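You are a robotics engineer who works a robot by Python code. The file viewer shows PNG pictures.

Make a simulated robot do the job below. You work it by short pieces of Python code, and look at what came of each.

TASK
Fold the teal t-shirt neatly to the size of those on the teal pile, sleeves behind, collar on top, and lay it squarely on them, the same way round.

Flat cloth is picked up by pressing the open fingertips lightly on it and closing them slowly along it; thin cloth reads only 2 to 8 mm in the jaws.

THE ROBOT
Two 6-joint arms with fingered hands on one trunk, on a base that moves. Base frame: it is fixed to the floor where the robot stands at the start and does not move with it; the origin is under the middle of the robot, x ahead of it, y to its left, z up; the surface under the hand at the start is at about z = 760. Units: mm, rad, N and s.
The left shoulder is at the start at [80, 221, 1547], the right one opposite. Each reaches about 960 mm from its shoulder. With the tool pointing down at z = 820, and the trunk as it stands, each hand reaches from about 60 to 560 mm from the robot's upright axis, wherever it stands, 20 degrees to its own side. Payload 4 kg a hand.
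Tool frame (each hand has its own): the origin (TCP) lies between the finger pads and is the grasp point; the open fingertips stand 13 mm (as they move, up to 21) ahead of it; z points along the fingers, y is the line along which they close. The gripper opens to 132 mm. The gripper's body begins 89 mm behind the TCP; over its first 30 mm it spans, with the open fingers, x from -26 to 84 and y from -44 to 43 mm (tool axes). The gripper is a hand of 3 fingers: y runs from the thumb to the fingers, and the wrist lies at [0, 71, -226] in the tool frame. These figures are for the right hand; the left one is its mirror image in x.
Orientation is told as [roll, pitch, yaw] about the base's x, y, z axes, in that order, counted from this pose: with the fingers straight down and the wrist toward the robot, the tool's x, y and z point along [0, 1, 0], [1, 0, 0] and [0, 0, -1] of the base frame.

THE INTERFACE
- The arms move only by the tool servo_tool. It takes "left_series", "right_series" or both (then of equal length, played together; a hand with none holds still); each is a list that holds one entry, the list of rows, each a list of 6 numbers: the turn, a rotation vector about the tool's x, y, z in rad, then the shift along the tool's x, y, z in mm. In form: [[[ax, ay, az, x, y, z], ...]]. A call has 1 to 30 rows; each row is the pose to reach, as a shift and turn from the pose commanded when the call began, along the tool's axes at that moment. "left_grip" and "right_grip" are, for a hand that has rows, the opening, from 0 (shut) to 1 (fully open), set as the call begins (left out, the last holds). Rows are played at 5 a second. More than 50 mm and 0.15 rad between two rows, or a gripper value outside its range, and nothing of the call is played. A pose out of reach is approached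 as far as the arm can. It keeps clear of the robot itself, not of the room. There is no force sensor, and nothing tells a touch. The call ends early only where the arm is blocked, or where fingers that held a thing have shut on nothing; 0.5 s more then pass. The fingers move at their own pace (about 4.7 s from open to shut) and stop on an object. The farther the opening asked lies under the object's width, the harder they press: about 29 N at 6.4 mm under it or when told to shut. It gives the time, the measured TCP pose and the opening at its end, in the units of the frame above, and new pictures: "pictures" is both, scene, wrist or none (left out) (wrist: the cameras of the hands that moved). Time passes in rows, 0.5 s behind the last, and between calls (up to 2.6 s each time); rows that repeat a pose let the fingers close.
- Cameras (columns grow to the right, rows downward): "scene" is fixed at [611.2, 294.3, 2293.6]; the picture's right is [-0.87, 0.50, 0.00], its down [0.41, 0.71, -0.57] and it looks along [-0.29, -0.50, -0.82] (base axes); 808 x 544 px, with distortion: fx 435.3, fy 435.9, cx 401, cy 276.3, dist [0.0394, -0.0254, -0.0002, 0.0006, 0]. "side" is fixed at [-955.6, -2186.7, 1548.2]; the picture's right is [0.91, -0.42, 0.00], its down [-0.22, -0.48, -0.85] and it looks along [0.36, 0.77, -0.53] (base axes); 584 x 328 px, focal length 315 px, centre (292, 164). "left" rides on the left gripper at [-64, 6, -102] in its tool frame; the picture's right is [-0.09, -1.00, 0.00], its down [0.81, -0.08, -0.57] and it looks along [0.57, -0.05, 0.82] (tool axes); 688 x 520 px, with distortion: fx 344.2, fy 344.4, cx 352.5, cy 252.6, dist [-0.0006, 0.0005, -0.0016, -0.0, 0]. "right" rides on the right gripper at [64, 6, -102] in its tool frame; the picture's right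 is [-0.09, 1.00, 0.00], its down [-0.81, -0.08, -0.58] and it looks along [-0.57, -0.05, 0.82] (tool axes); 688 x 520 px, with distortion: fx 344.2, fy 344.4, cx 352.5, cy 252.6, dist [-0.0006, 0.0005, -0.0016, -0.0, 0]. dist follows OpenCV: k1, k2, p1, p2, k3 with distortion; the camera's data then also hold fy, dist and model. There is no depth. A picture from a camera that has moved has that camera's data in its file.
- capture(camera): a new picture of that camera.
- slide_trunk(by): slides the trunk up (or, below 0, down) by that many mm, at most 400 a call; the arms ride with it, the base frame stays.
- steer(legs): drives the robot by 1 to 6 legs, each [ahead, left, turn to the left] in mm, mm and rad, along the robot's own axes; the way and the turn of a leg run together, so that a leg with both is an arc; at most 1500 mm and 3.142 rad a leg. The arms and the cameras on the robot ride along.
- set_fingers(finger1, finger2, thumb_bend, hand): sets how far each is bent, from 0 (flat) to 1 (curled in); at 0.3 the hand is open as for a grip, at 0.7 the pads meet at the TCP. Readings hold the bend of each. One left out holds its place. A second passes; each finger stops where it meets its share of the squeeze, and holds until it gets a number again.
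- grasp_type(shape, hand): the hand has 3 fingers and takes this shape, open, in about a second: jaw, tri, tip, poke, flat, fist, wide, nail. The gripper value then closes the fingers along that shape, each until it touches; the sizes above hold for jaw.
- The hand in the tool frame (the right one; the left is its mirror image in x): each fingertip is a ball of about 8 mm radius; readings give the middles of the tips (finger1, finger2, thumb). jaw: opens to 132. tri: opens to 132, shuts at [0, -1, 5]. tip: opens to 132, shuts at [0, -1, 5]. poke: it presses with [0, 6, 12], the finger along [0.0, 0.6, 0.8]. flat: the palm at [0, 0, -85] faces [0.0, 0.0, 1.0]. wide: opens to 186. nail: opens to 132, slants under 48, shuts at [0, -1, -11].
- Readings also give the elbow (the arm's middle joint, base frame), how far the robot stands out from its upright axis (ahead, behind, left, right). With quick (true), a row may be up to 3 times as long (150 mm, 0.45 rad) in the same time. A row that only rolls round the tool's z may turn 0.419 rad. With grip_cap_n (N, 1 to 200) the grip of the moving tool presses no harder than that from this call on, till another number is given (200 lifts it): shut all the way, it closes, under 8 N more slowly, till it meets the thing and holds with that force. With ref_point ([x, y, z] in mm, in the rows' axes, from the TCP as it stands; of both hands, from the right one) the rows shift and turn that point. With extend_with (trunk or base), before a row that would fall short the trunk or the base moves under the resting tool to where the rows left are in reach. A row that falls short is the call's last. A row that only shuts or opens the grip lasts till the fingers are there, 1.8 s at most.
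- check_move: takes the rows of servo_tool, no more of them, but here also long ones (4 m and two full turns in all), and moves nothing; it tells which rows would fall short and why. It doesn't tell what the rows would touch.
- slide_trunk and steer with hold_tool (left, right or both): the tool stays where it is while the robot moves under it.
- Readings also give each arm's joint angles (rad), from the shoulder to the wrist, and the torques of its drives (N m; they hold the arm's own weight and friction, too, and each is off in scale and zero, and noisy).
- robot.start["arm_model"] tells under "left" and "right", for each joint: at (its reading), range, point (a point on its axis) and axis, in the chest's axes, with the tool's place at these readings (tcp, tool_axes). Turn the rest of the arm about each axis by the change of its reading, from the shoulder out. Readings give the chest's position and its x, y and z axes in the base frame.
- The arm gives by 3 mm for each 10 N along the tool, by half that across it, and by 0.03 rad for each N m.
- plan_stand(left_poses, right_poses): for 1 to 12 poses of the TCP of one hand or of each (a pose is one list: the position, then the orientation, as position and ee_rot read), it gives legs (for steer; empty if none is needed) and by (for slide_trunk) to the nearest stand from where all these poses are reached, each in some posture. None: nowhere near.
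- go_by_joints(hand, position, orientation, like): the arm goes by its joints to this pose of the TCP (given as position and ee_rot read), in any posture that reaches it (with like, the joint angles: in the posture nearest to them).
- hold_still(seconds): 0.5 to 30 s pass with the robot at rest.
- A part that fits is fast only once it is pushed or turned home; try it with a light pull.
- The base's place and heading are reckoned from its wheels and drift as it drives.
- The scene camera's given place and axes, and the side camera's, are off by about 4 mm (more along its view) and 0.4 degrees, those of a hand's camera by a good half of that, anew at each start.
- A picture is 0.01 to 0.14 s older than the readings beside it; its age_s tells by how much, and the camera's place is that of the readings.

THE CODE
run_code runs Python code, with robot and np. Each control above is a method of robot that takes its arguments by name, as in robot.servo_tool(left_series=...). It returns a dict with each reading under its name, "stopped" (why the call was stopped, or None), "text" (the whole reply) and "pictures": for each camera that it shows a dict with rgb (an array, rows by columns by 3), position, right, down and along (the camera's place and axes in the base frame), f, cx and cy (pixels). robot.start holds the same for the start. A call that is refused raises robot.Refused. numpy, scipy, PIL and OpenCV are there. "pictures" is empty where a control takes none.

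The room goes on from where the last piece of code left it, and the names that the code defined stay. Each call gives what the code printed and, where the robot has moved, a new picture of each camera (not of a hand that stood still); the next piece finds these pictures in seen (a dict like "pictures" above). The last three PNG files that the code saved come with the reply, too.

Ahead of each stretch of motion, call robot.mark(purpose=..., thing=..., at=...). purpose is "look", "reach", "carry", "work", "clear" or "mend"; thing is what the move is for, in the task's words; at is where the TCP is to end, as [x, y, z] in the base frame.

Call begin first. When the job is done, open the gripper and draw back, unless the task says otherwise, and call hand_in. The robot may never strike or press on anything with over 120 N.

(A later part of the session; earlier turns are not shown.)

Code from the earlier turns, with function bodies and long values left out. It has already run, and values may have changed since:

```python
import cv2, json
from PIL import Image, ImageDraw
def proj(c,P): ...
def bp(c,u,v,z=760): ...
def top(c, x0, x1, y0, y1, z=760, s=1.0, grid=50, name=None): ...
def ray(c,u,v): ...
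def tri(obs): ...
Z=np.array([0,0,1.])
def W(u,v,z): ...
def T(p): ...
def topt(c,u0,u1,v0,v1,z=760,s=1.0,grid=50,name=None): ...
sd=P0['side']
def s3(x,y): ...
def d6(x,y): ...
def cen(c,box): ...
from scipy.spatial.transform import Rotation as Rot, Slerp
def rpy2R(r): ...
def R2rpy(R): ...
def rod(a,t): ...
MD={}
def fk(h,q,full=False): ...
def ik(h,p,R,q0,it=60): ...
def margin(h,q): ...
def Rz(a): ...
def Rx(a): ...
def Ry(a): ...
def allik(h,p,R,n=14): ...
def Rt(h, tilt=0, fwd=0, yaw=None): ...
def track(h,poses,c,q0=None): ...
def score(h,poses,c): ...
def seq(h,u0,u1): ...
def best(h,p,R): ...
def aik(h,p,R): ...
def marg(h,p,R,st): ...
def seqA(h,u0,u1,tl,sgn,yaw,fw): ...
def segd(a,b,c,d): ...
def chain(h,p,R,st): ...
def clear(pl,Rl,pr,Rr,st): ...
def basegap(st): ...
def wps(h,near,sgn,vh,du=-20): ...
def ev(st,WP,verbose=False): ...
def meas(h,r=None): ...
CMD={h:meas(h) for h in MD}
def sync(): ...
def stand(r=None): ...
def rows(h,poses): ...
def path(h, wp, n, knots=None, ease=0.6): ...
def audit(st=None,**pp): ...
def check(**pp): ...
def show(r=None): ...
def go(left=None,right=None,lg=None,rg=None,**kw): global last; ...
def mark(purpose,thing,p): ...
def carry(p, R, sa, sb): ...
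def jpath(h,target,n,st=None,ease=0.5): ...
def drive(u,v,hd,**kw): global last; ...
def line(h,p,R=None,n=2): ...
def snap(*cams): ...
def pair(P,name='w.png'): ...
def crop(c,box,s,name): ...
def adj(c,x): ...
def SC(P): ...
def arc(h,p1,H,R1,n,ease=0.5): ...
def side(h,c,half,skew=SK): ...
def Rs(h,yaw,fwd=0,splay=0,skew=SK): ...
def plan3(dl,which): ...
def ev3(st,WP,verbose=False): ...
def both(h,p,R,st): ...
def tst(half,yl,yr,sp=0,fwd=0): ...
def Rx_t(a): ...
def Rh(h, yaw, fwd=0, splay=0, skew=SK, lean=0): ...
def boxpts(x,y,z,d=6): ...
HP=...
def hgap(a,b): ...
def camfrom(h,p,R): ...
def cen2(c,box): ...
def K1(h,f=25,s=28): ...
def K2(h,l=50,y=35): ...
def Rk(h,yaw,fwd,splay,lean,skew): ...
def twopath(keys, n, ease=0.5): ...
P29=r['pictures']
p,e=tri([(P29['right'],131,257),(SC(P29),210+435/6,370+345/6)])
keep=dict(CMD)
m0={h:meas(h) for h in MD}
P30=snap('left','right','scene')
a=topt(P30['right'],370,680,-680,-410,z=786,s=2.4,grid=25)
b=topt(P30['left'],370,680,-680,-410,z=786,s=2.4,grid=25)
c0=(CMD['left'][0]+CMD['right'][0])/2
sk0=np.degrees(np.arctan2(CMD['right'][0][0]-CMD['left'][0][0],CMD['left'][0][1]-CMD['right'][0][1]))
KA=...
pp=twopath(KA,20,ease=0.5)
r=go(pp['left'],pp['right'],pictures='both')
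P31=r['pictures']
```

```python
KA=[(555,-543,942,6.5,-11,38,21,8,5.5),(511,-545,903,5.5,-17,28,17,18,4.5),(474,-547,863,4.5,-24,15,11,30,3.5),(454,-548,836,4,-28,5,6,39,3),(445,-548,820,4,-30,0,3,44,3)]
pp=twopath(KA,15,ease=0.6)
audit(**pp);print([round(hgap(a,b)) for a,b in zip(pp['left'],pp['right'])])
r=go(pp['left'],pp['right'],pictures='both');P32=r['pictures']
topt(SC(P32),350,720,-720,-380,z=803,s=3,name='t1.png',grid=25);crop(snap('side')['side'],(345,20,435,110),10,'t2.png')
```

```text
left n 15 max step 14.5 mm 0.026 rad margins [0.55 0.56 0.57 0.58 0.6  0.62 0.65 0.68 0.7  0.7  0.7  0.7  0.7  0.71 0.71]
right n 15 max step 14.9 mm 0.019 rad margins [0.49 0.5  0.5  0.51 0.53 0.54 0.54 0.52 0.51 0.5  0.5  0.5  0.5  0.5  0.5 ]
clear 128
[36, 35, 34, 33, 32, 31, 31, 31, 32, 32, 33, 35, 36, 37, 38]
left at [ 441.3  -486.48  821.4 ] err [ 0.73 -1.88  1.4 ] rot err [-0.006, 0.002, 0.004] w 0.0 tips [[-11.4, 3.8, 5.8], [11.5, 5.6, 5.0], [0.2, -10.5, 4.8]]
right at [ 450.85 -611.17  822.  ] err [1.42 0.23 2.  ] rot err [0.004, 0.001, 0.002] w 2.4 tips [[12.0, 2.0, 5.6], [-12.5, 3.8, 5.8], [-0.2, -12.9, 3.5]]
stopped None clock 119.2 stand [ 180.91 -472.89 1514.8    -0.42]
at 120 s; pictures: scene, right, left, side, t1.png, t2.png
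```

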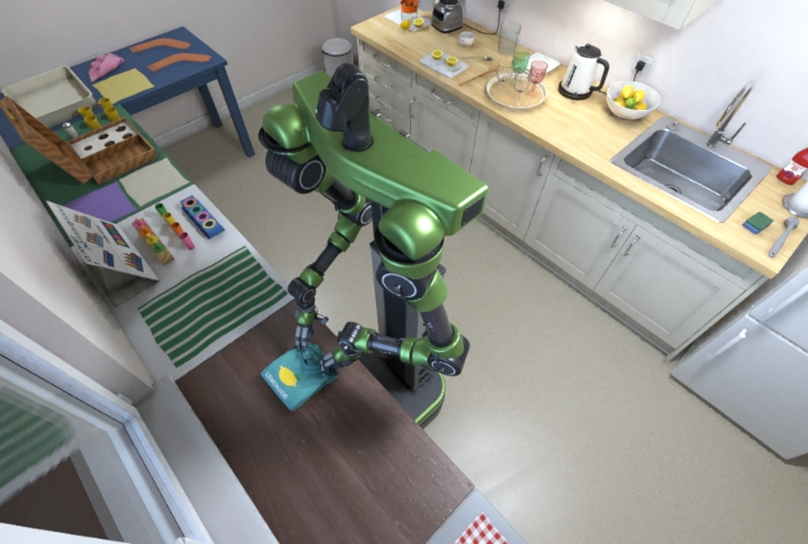

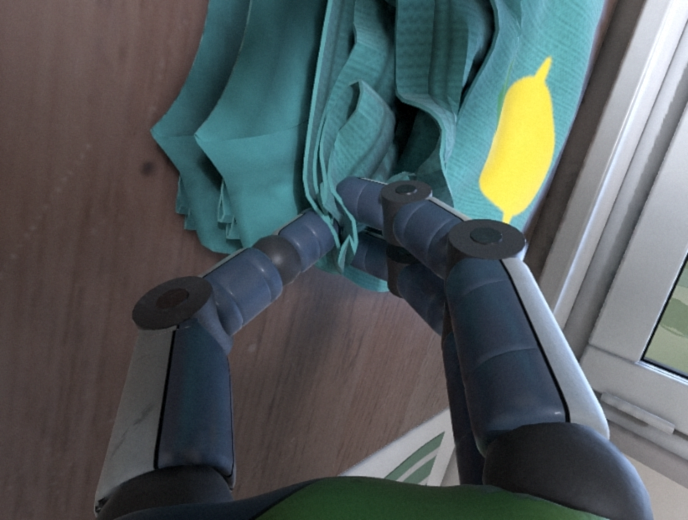

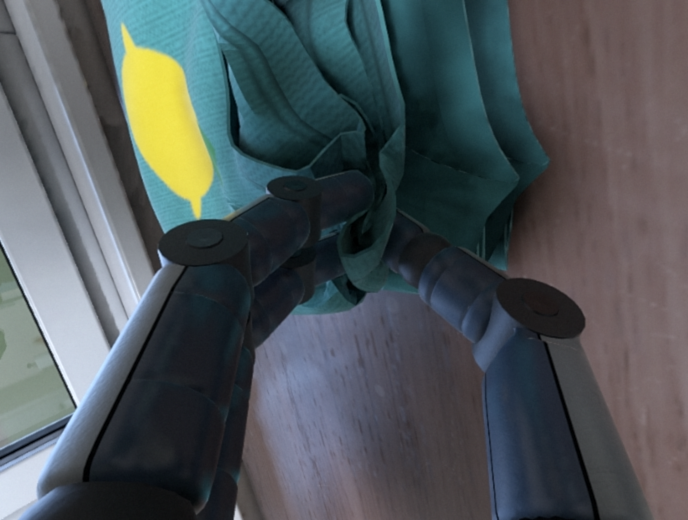

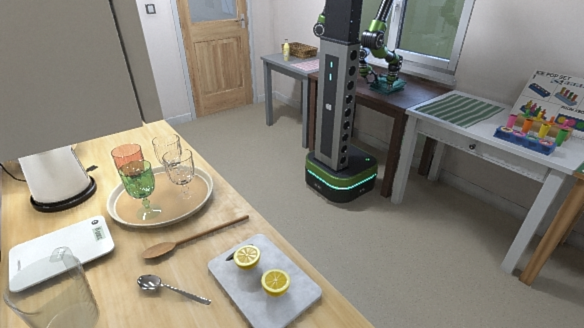

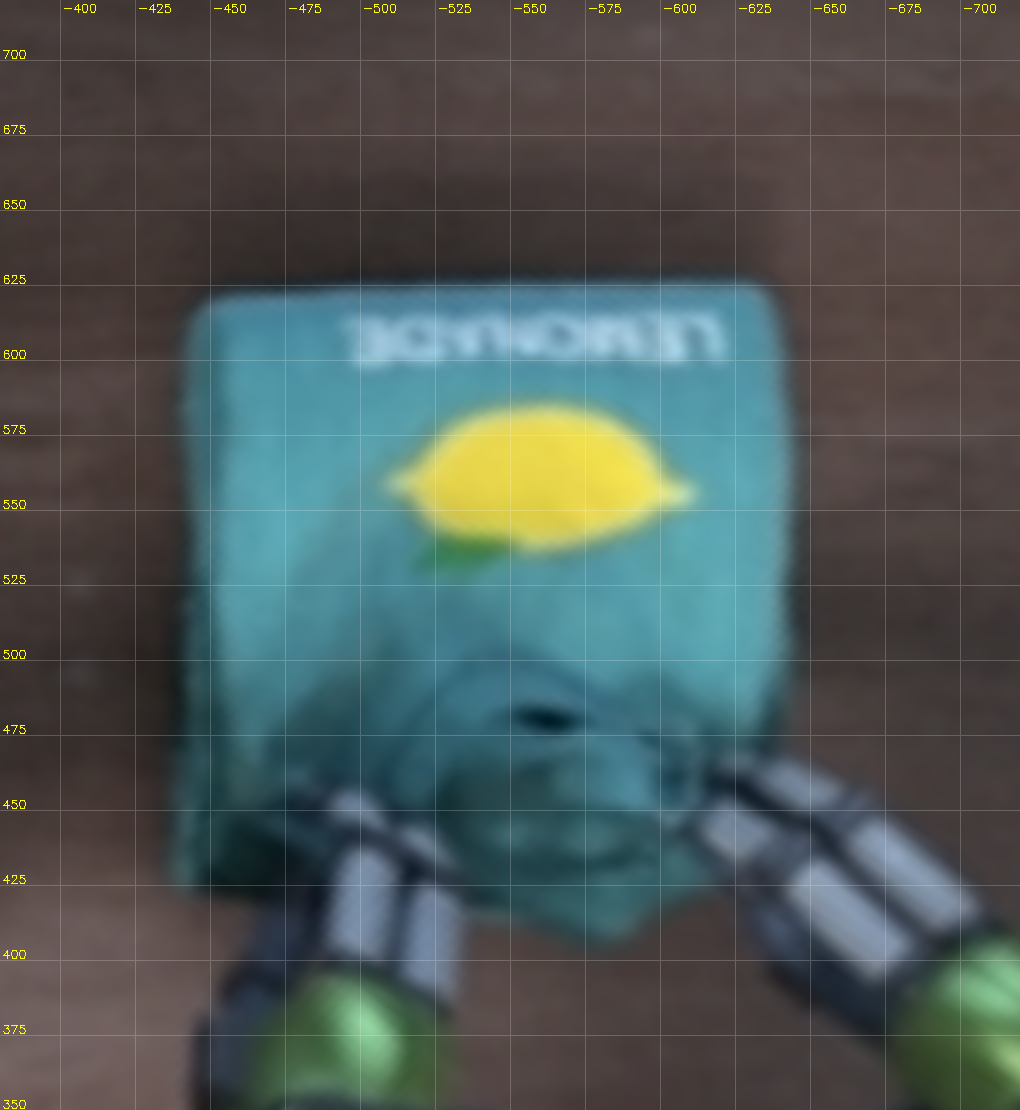

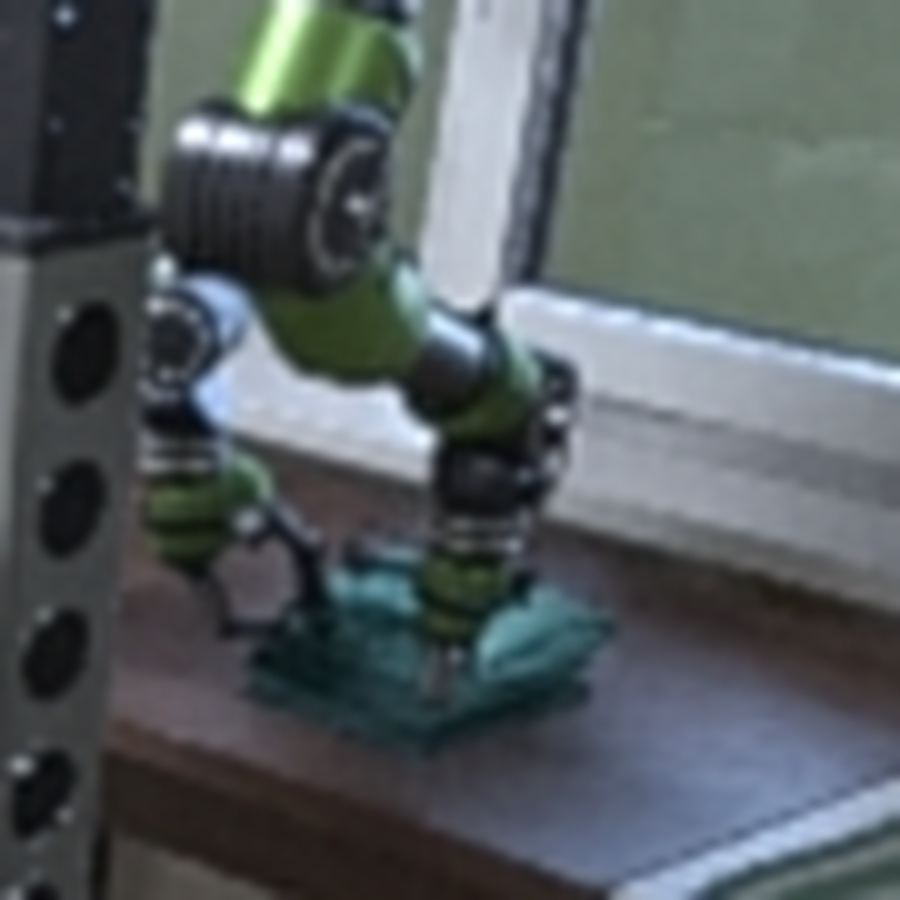

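```python
pp={h:line(h,CMD[h][0]+[-9,1,2],n=3) for h in MD}
r=go(pp['left'],pp['right'])
mark('clear','folded teal t-shirt',CMD['left'][0]+[-50,25,8])
pp={}
for h in MD:
    s=1 if h=='left' else -1;p,R=CMD[h]
    pp[h]=path(h,[(p+[-3,s*1.5,2],R),(p+[-20,s*9,3],R),(p+[-50,s*24,8],R)],11,knots=[0,.3,.65,1],ease=0.2)
audit(**pp)
r=go(pp['left'],pp['right'],lg=22,rg=22,pictures='both');P33=r['pictures']
topt(SC(P33),330,700,-720,-380,z=808,s=3,name='t1.png',grid=25);crop(snap('side')['side'],(345,40,435,110),10,'t2.png')
```

```text
left at [ 433.18 -485.22  822.6 ] err [ 1.61 -1.62  0.6 ] rot err [-0.006, 0.002, 0.004] w 0.0 tips [[-11.4, 3.8, 5.8], [11.5, 5.6, 5.0], [0.2, -10.5, 4.8]]
right at [ 441.61 -610.39  822.7 ] err [1.17 0.01 0.7 ] rot err [0.003, 0.003, 0.003] w 2.4 tips [[12.0, 2.0, 5.6], [-12.5, 3.8, 5.8], [-0.2, -12.9, 3.5]]
stopped None clock 120.8 stand [ 181.3  -472.98 1514.7    -0.42]
left n 11 max step 9.0 mm 0.000 rad margins [0.69 0.69 0.69 0.69 0.68 0.67 0.65 0.62 0.58 0.54 0.5 ]
right n 11 max step 9.0 mm 0.000 rad margins [0.48 0.48 0.47 0.47 0.46 0.44 0.43 0.41 0.39 0.37 0.35]
clear 129
left at [ 383.18 -461.52  829.8 ] err [ 1.61 -1.92 -0.2 ] rot err [-0.005, 0.003, 0.004] w 22.8 tips [[-11.2, 19.1, 4.8], [12.3, 19.6, 5.0], [-0.8, -19.8, 4.3]]
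right at [ 391.63 -633.98  829.5 ] err [ 1.2   0.42 -0.5 ] rot err [0.001, 0.002, 0.0] w 21.3 tips [[12.3, 19.3, 5.4], [-12.2, 18.7, 5.1], [0.3, -20.3, 4.4]]
stopped None clock 125.0 stand [ 180.98 -472.6  1514.7    -0.42]
at 125 s; pictures: scene, right, left, side, t1.png, t2.png
```

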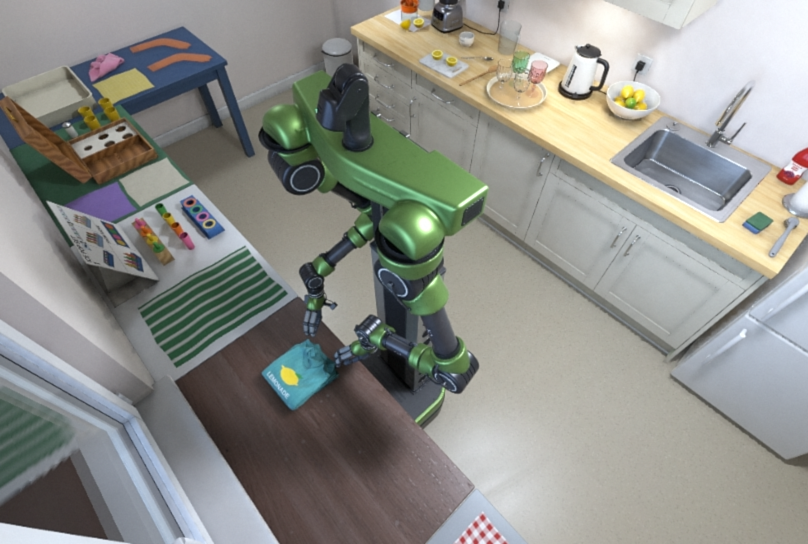

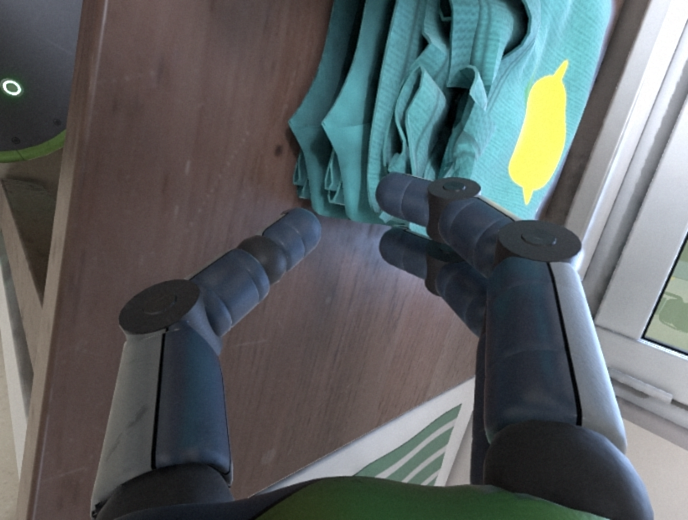

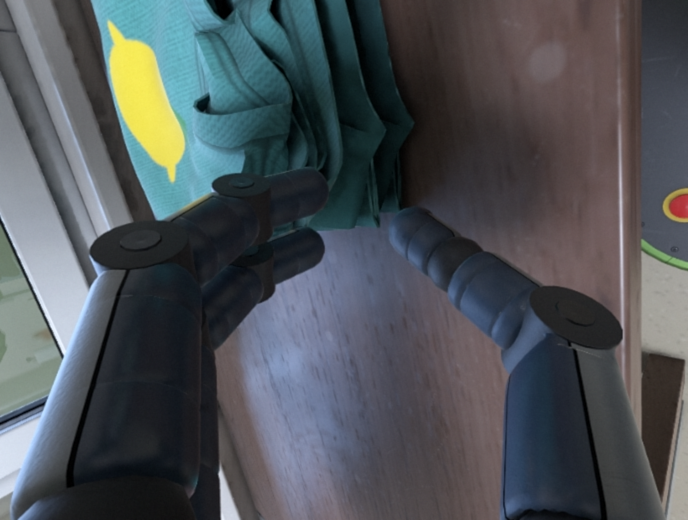

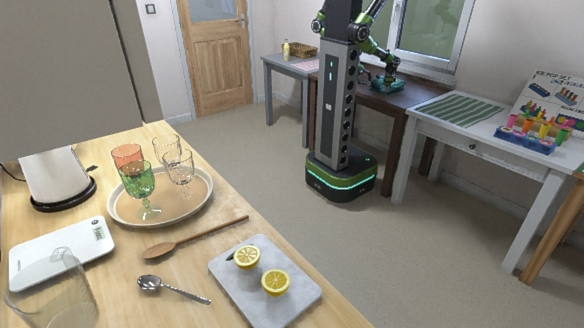

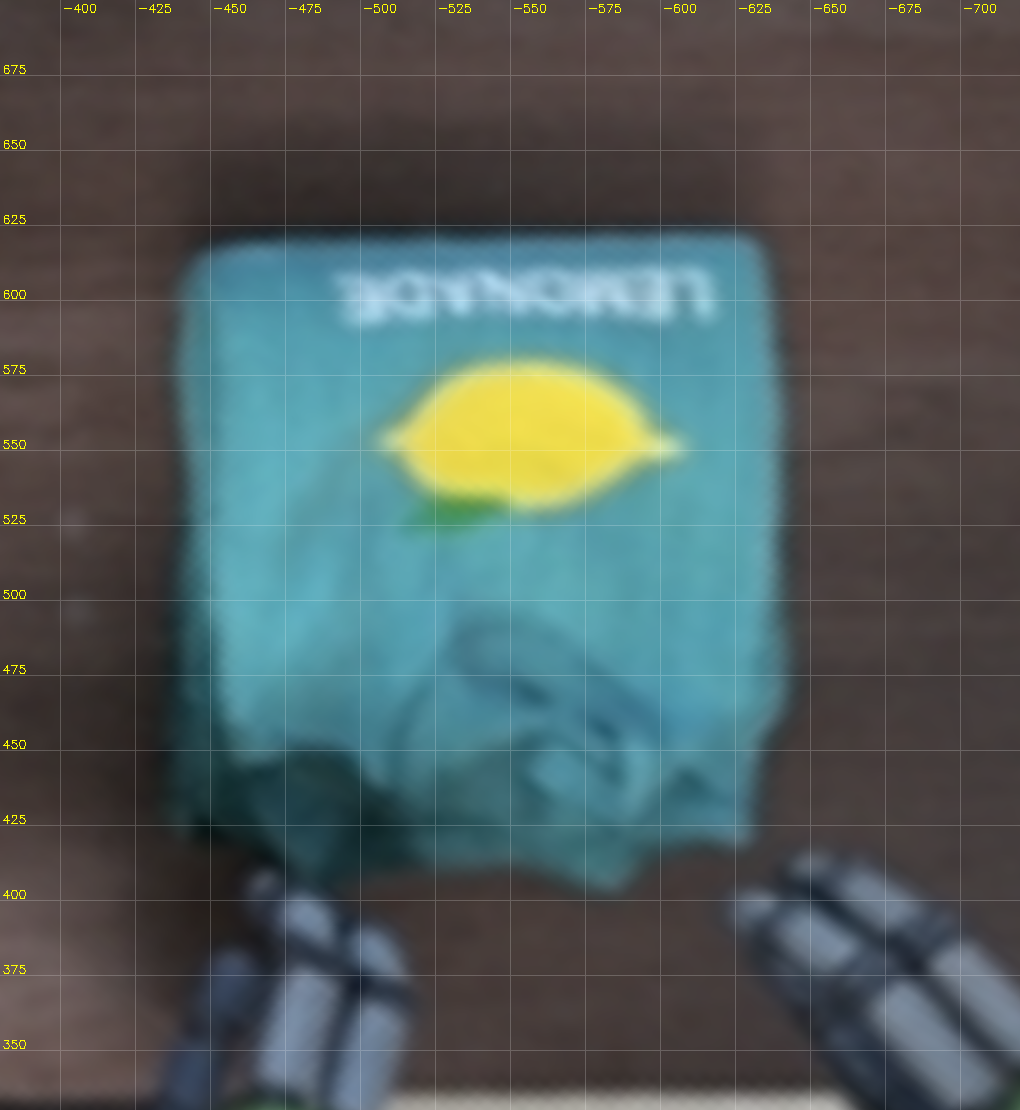

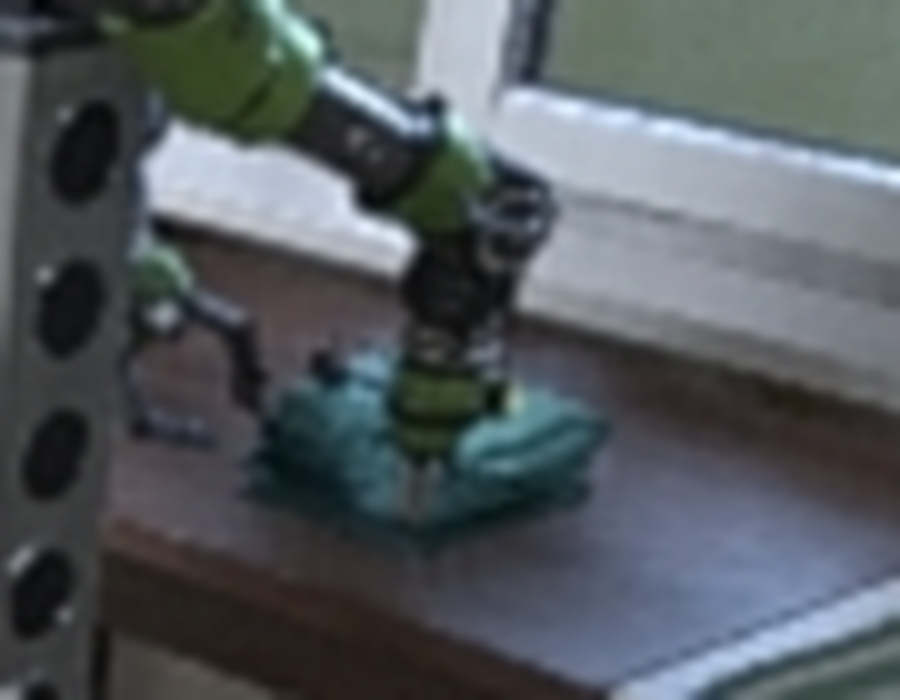

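```python
def virt(c,tgt_,f=900,w=900,h=640,up=Z,right=None):
    # view from the same camera place, upright, looking at a table-frame point
    o=np.array(c['position']);a=W(*tgt_)-o;a/=np.linalg.norm(a)
    rr=np.cross(a,up) if right is None else right-a*(right@a);rr/=np.linalg.norm(rr);dn=np.cross(a,rr)
    v=dict(position=o,right=rr,down=dn,along=a,f=f,cx=w/2,cy=h/2)
    xx,yy=np.meshgrid(np.arange(w),np.arange(h));D=a+((xx-w/2)/f)[...,None]*rr+((yy-h/2)/f)[...,None]*dn
    uv=proj(c,o+D*200).astype(np.float32);v['rgb']=cv2.remap(c['rgb'],uv[...,0],uv[...,1],cv2.INTER_CUBIC);return v
def gam(im,g=0.75): return (255*(im/255.)**g).astype(np.uint8)
VL=virt(P33['left'],(470,-520,815),f=1000,w=1100,h=800);VR=virt(P33['right'],(470,-570,815),f=1000,w=1100,h=800)
print(T(VL['position']),T(VR['position']))
Image.fromarray(gam(VL['rgb'])).save('t1.png');Image.fromarray(gam(VR['rgb'])).save('t2.png')
```

```text
[ 294.55 -483.55  908.4 ] [ 301.88 -620.35  908.2 ]
at 125 s; pictures: t1.png, t2.png
```

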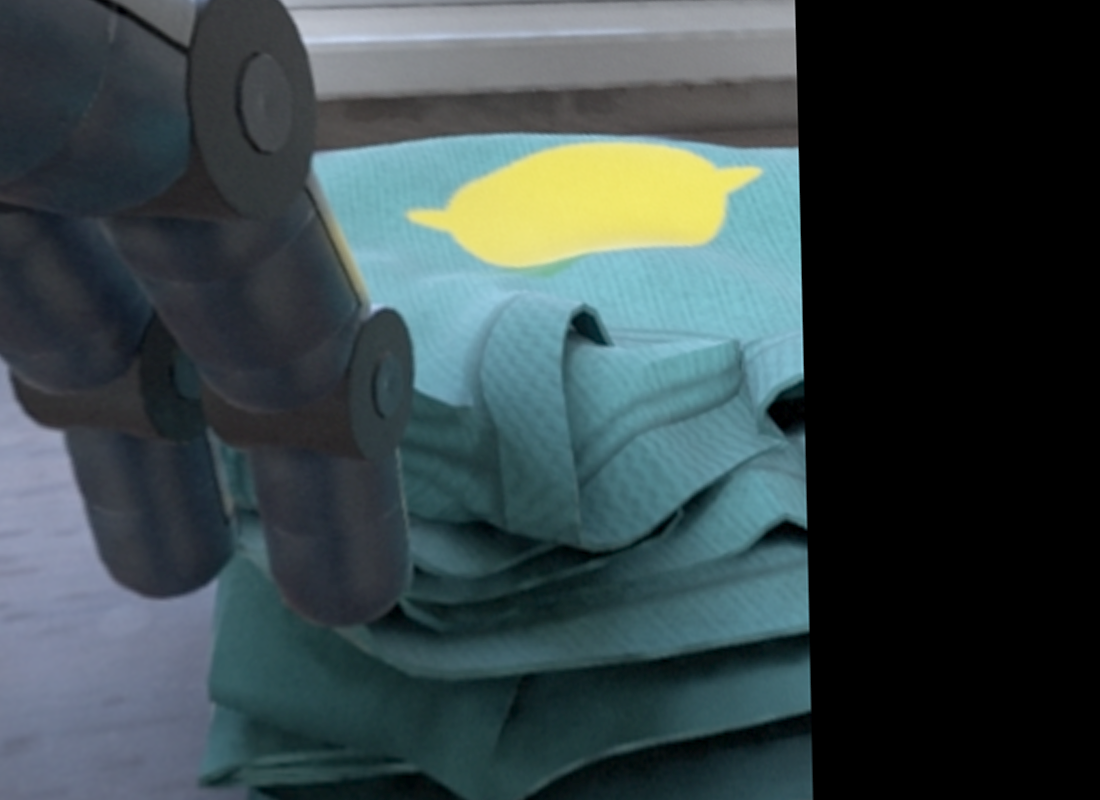

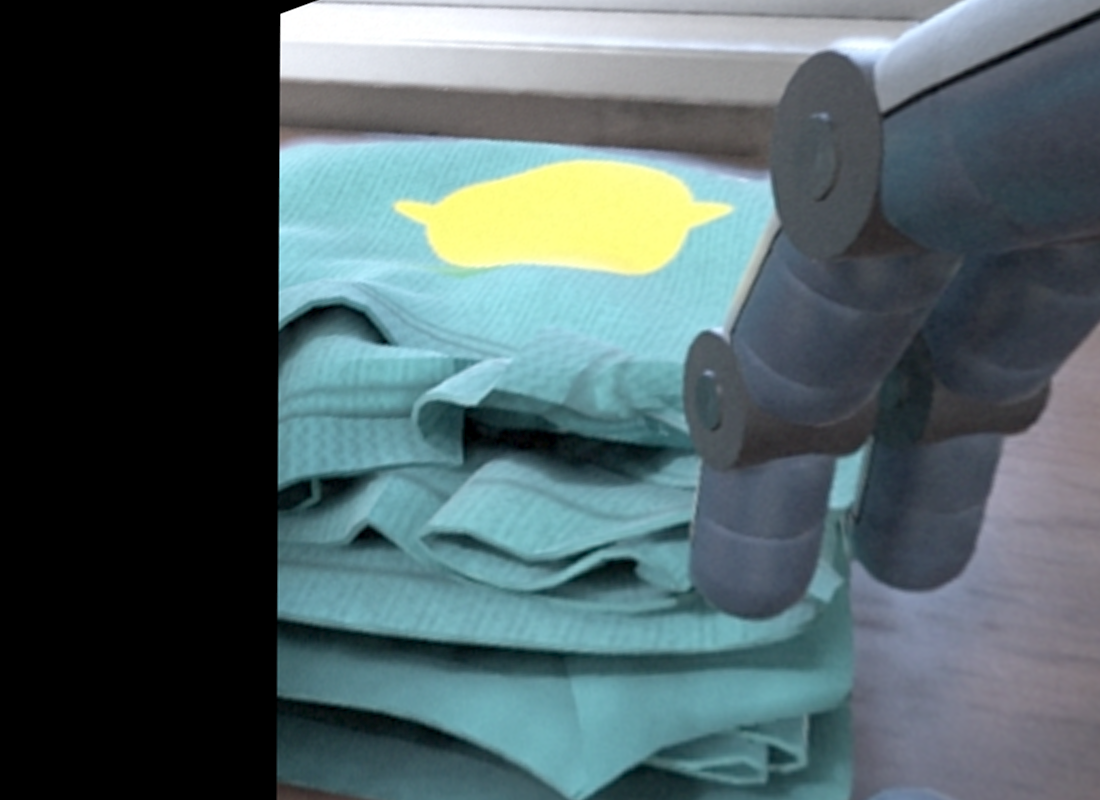

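```python
for nm,a,b in [('lemon L',(407,214),(394,205)),('lemon R',(762,171),(733,209)),('pleat top',(738,341),(457,360)),('hem bump',(784,523),(368,527)),('front collar hump',(583,305),(330,305)),('flap tip',(680,512),(320,482))]:
    p,e=tri([(VL,*a),(VR,*b)]);print(nm,T(p),np.round(e,1))
for nm,c,a in [('L collar tip',VL,(580,545)),('L hem',VL,(470,678)),('R collar tip',VR,(497,358)),('R collar loop',VR,(415,405)),('R hem',VR,(640,652)),('R flap',VR,(540,588))]:
    print(nm,[T(bp(c,*a,z)).round() for z in (790,800,810,820,830)])
s33=SC(P33)
Image.fromarray(gam(topt(s33,380,640,-680,-410,z=822,s=4.5,grid=25))).save('t1.png')
Image.fromarray(gam(topt(P33['left'],380,640,-680,-410,z=818,s=4,grid=25))).save('t2.png')
Image.fromarray(gam(topt(P33['right'],380,640,-680,-410,z=818,s=4,grid=25))).save('t3.png')
```

```text
lemon L [ 553.73 -499.03  827.02] [2.8 2.8]
lemon R [ 545.62 -594.62  836.1 ] [2.2 2.2]
pleat top [ 459.46 -555.08  828.05] [1.3 1.3]
hem bump [ 425.3  -551.55  810.8 ] [0. 0.]
front collar hump [ 466.05 -525.92  834.2 ] [2.3 2.3]
flap tip [ 436.06 -536.46  809.19] [1. 1.]
L collar tip [array([ 454., -523.,  790.]), array([ 441., -520.,  800.]), array([ 427., -516.,  810.]), array([ 414., -513.,  820.]), array([ 400., -510.,  830.])]
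L hem [array([ 421., -496.,  790.]), array([ 411., -495.,  800.]), array([ 400., -494.,  810.]), array([ 389., -493.,  820.]), array([ 378., -492.,  830.])]
R collar tip [array([ 534., -536.,  790.]), array([ 515., -543.,  800.]), array([ 495., -550.,  810.]), array([ 475., -557.,  820.]), array([ 456., -564.,  830.])]
R collar loop [array([ 503., -525.,  790.]), array([ 486., -533.,  800.]), array([ 469., -541.,  810.]), array([ 452., -549.,  820.]), array([ 435., -557.,  830.])]
R hem [array([ 432., -598.,  790.]), array([ 421., -600.,  800.]), array([ 410., -601.,  810.]), array([ 399., -603.,  820.]), array([ 388., -605.,  830.])]
R flap [array([ 443., -576.,  790.]), array([ 431., -580.,  800.]), array([ 419., -584.,  810.]), array([ 407., -587.,  820.]), array([ 395., -591.,  830.])]
at 125 s; pictures: t1.png, t2.png, t3.png
```

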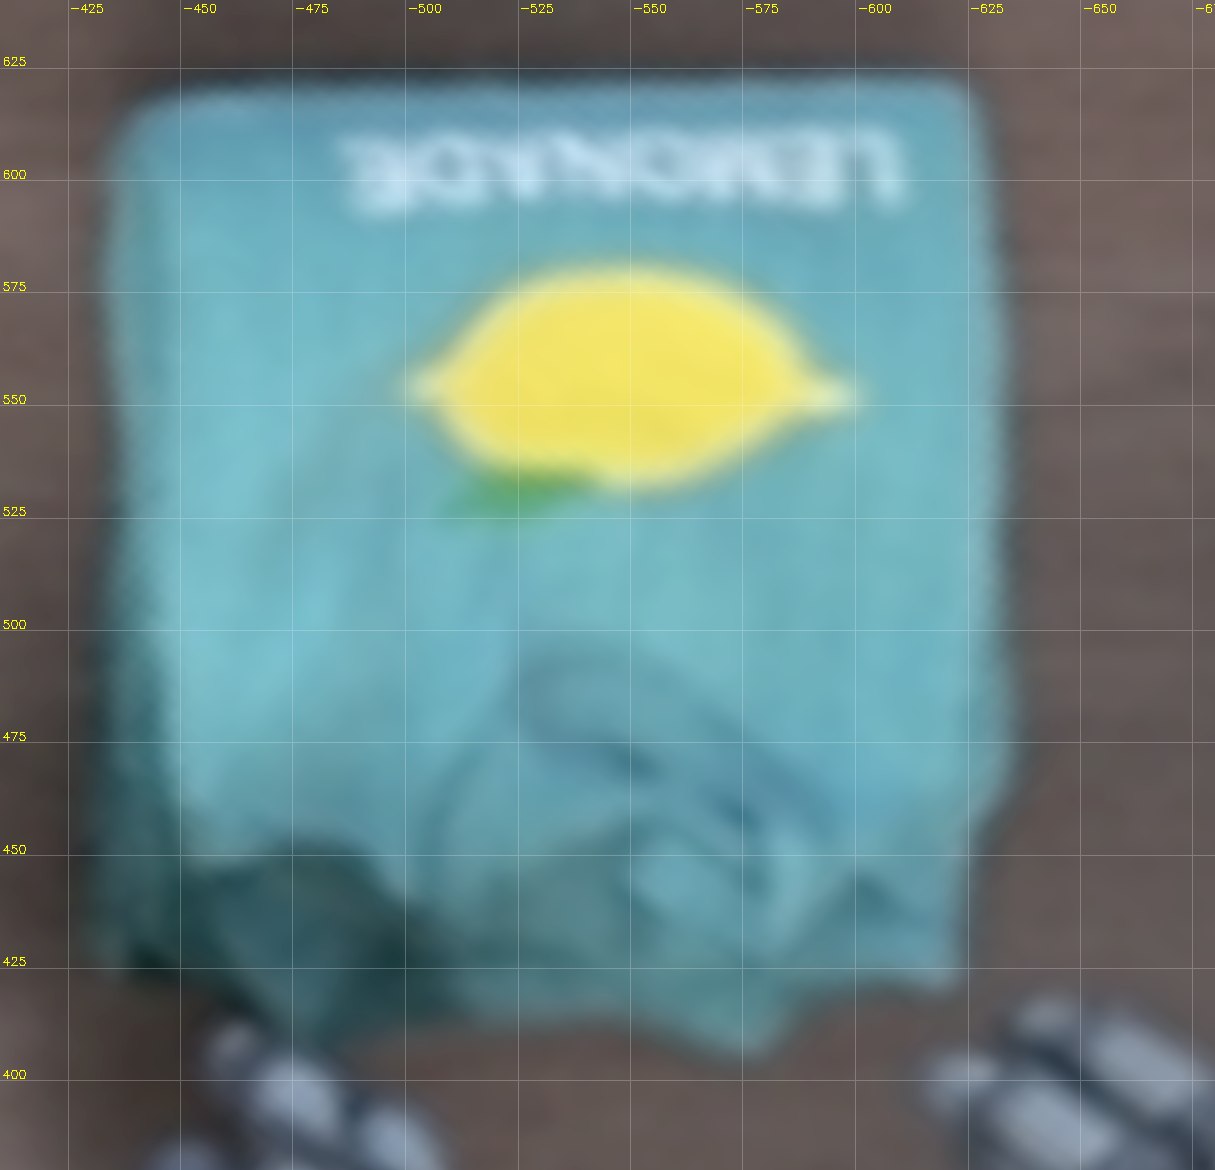

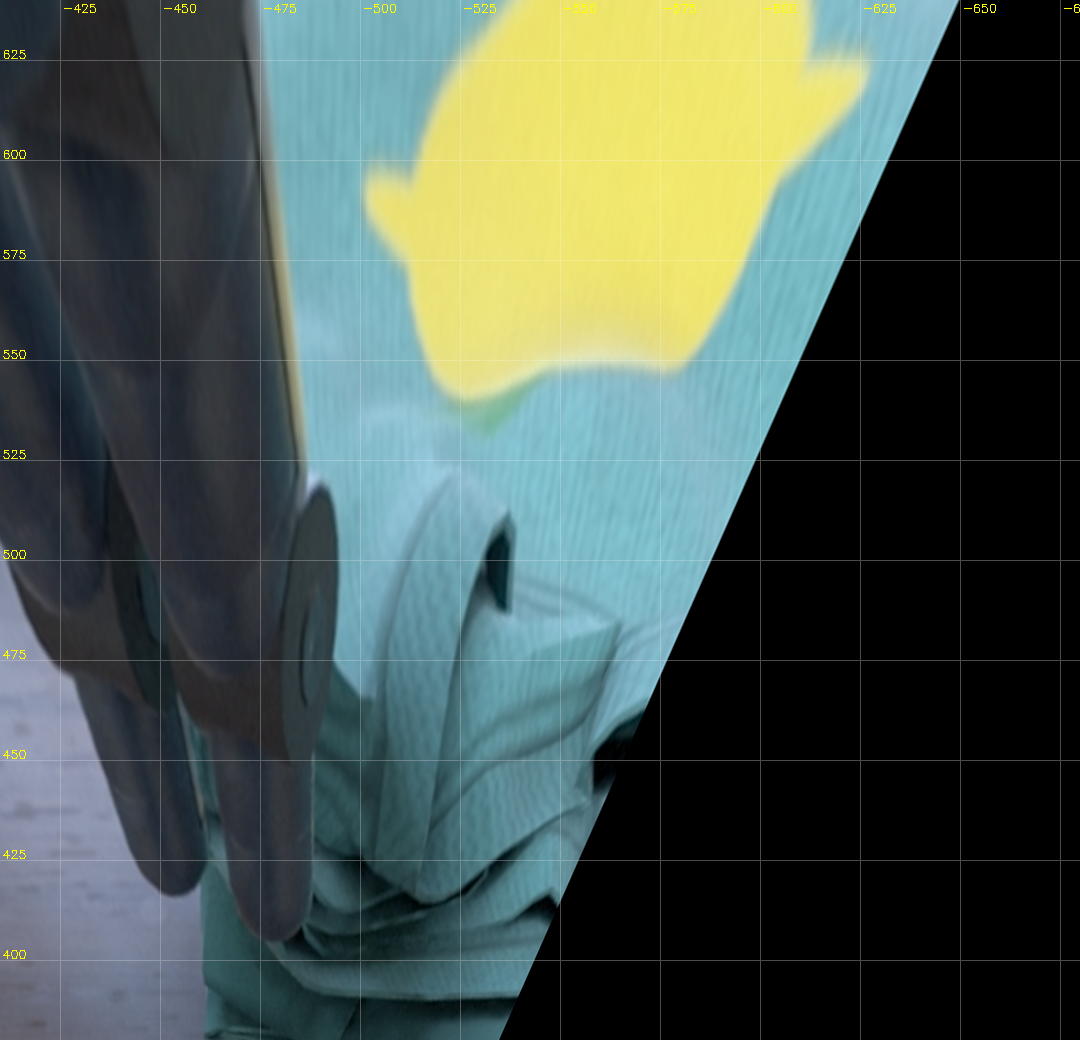

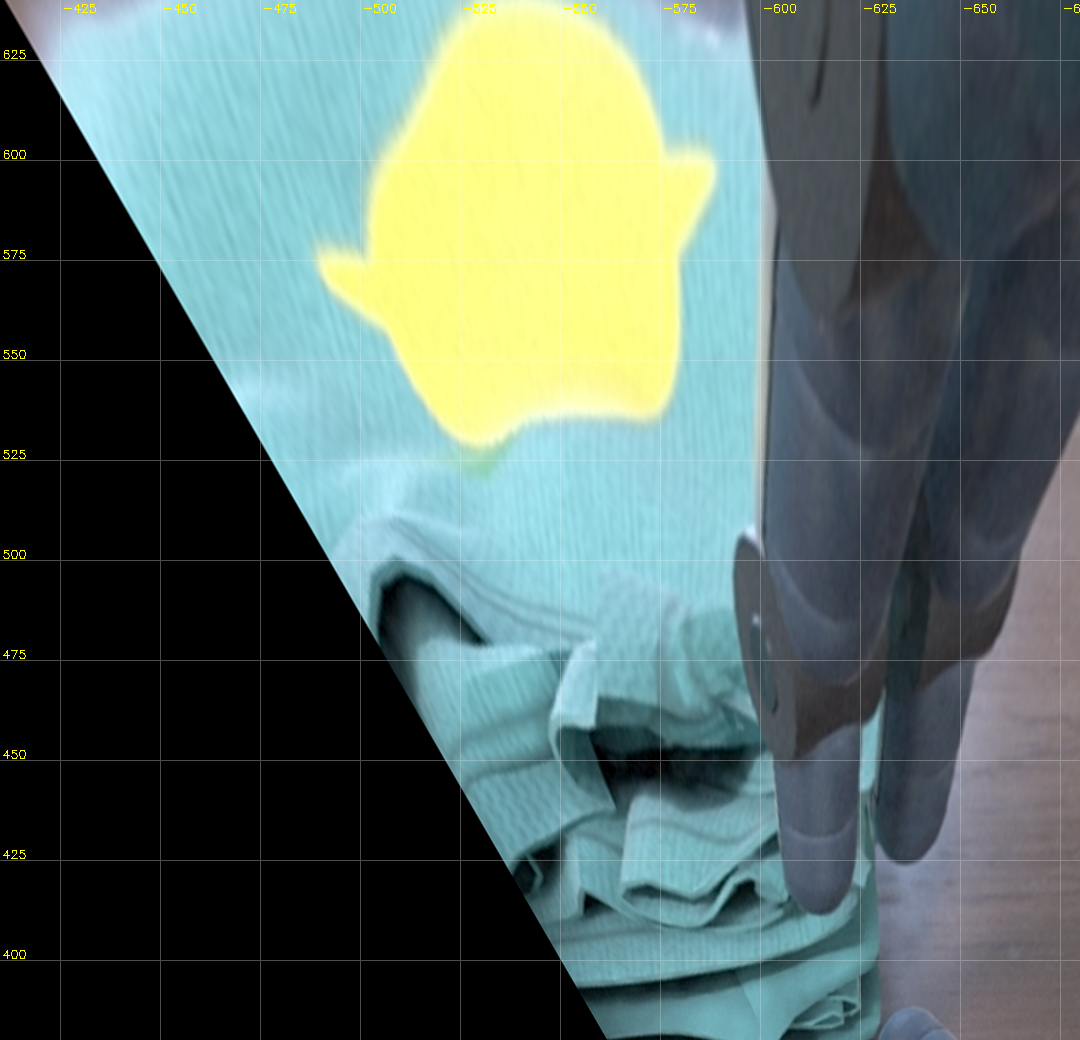

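```python
mark('reach','collar of the teal t-shirt',(456,-542,820))
RS=Rt('right',0,0,-88)
def viaq(h,mid,target,n):
    # position through waypoints, orientation by slerp
    o=path(h,[(m,CMD[h][1]) for m in mid]+[(target[0],CMD[h][1])],n,ease=0.5)
    t=np.arange(1,n+1)/n;t=0.7*t+0.3*(0.5-0.5*np.cos(np.pi*t));rr=Slerp([0,1],Rot.from_matrix([CMD[h][1],target[1]]))(np.clip(t,0,1)).as_matrix()
    return [(p,R) for (p,_),R in zip(o,rr)]
pr=viaq('right',[(384,-636,858),(415,-605,880)],((456,-542,868),RS),19)
pl=viaq('left',[(372,-430,850)],((350,-290,890),Rh('left',0,0,8,0,35)),19)
audit(left=pl,right=pr);print([round(hgap(a,b)) for a,b in zip(pl,pr)])
print('lowest',[round((HP@R.T+p)[:,2].min()) for p,R in pr]);check(left=pl,right=pr)
```

```text
left n 19 max step 12.4 mm 0.031 rad margins [0.49 0.49 0.49 0.49 0.49 0.48 0.46 0.43 0.4  0.37 0.34 0.31 0.28 0.26 0.23 0.22 0.2  0.19 0.19]
right n 19 max step 12.5 mm 0.134 rad margins [0.34 0.33 0.32 0.32 0.32 0.34 0.37 0.4  0.45 0.48 0.49 0.51 0.53 0.55 0.57 0.59 0.61 0.63 0.65]
clear 182
[85, 85, 87, 88, 91, 96, 104, 115, 125, 126, 130, 135, 141, 147, 153, 159, 165, 170, 176]
lowest [800, 806, 813, 820, 826, 832, 839, 845, 849, 851, 853, 855, 856, 857, 857, 857, 856, 856, 855]
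every row is in reach
left fingertips at the last pose, as now bent (base frame): [[426.0, -217.0, 898.0], [421.0, -193.0, 894.0], [393.0, -215.0, 875.0]]
right fingertips at the last pose, as now bent (base frame): [[579.0, -448.0, 862.0], [555.0, -454.0, 863.0], [557.0, -413.0, 864.0]]
at 125 s; pictures: scene, side
```

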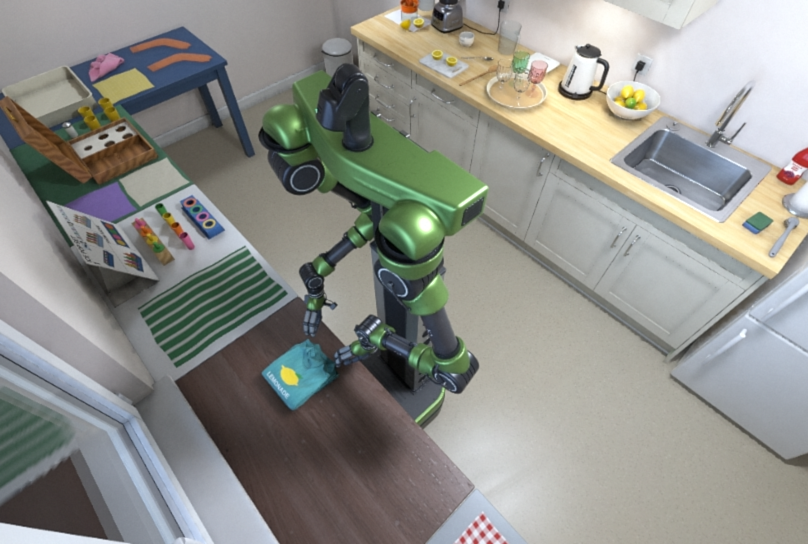

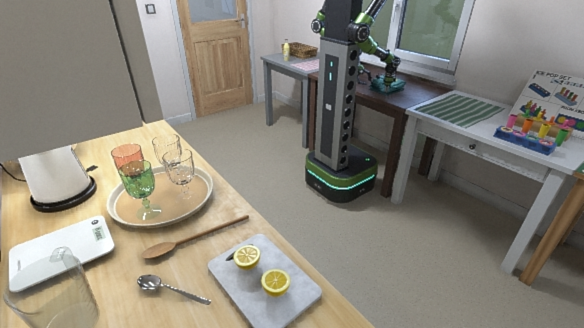

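```python
pl=viaq('left',[(372,-430,842)],((385,-345,850),Rh('left',-72,0,0,0,62)),19)
audit(left=pl,right=pr);print([round(hgap(a,b)) for a,b in zip(pl,pr)],[round(((HP*[-1,1,1])@R.T+p)[:,2].min()) for p,R in pl])
assert min(marg('left',p,R,stand()) for p,R in pl)>0.05
r=go(pl,pr,lg=100,rg=52,pictures='both');P34=r['pictures']
Image.fromarray(gam(topt(P34['right'],370,560,-680,-410,z=820,s=4.5,grid=25))).save('t1.png')
VS=virt(P34['left'],(510,-540,805),f=1300,w=1200,h=700);Image.fromarray(gam(VS['rgb'])).save('t2.png')
```

```text
left n 19 max step 7.9 mm 0.051 rad margins [0.5  0.5  0.5  0.5  0.48 0.45 0.42 0.39 0.37 0.35 0.34 0.35 0.36 0.38 0.41 0.43 0.46 0.48 0.5 ]
right n 19 max step 12.5 mm 0.134 rad margins [0.34 0.33 0.32 0.32 0.32 0.34 0.37 0.4  0.45 0.48 0.49 0.51 0.53 0.55 0.57 0.59 0.61 0.63 0.65]
clear 181
[89, 94, 99, 106, 116, 125, 121, 121, 125, 122, 118, 116, 116, 118, 121, 121, 122, 122, 123] [796, 798, 800, 802, 804, 805, 806, 807, 807, 807, 807, 807, 807, 807, 807, 807, 806, 806, 806]
left at [ 377.1  -379.55  848.3 ] err [ -7.9  -34.55  -1.7 ] rot err [0.05, 0.064, 0.218] w 100.1 tips [[-12.4, 57.3, 4.9], [12.2, 57.6, 5.0], [0.0, -59.3, 4.1]]
right at [ 440.97 -571.05  877.5 ] err [-15.03 -29.05   9.5 ] rot err [-0.087, -0.198, 0.457] w 51.1 tips [[11.7, 33.8, 5.6], [-11.7, 33.9, 5.2], [-0.1, -34.5, 4.5]]
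stopped None clock 128.5 stand [ 180.93 -472.8  1514.7    -0.42]
at 129 s; pictures: scene, right, left, side, t1.png, t2.png
```

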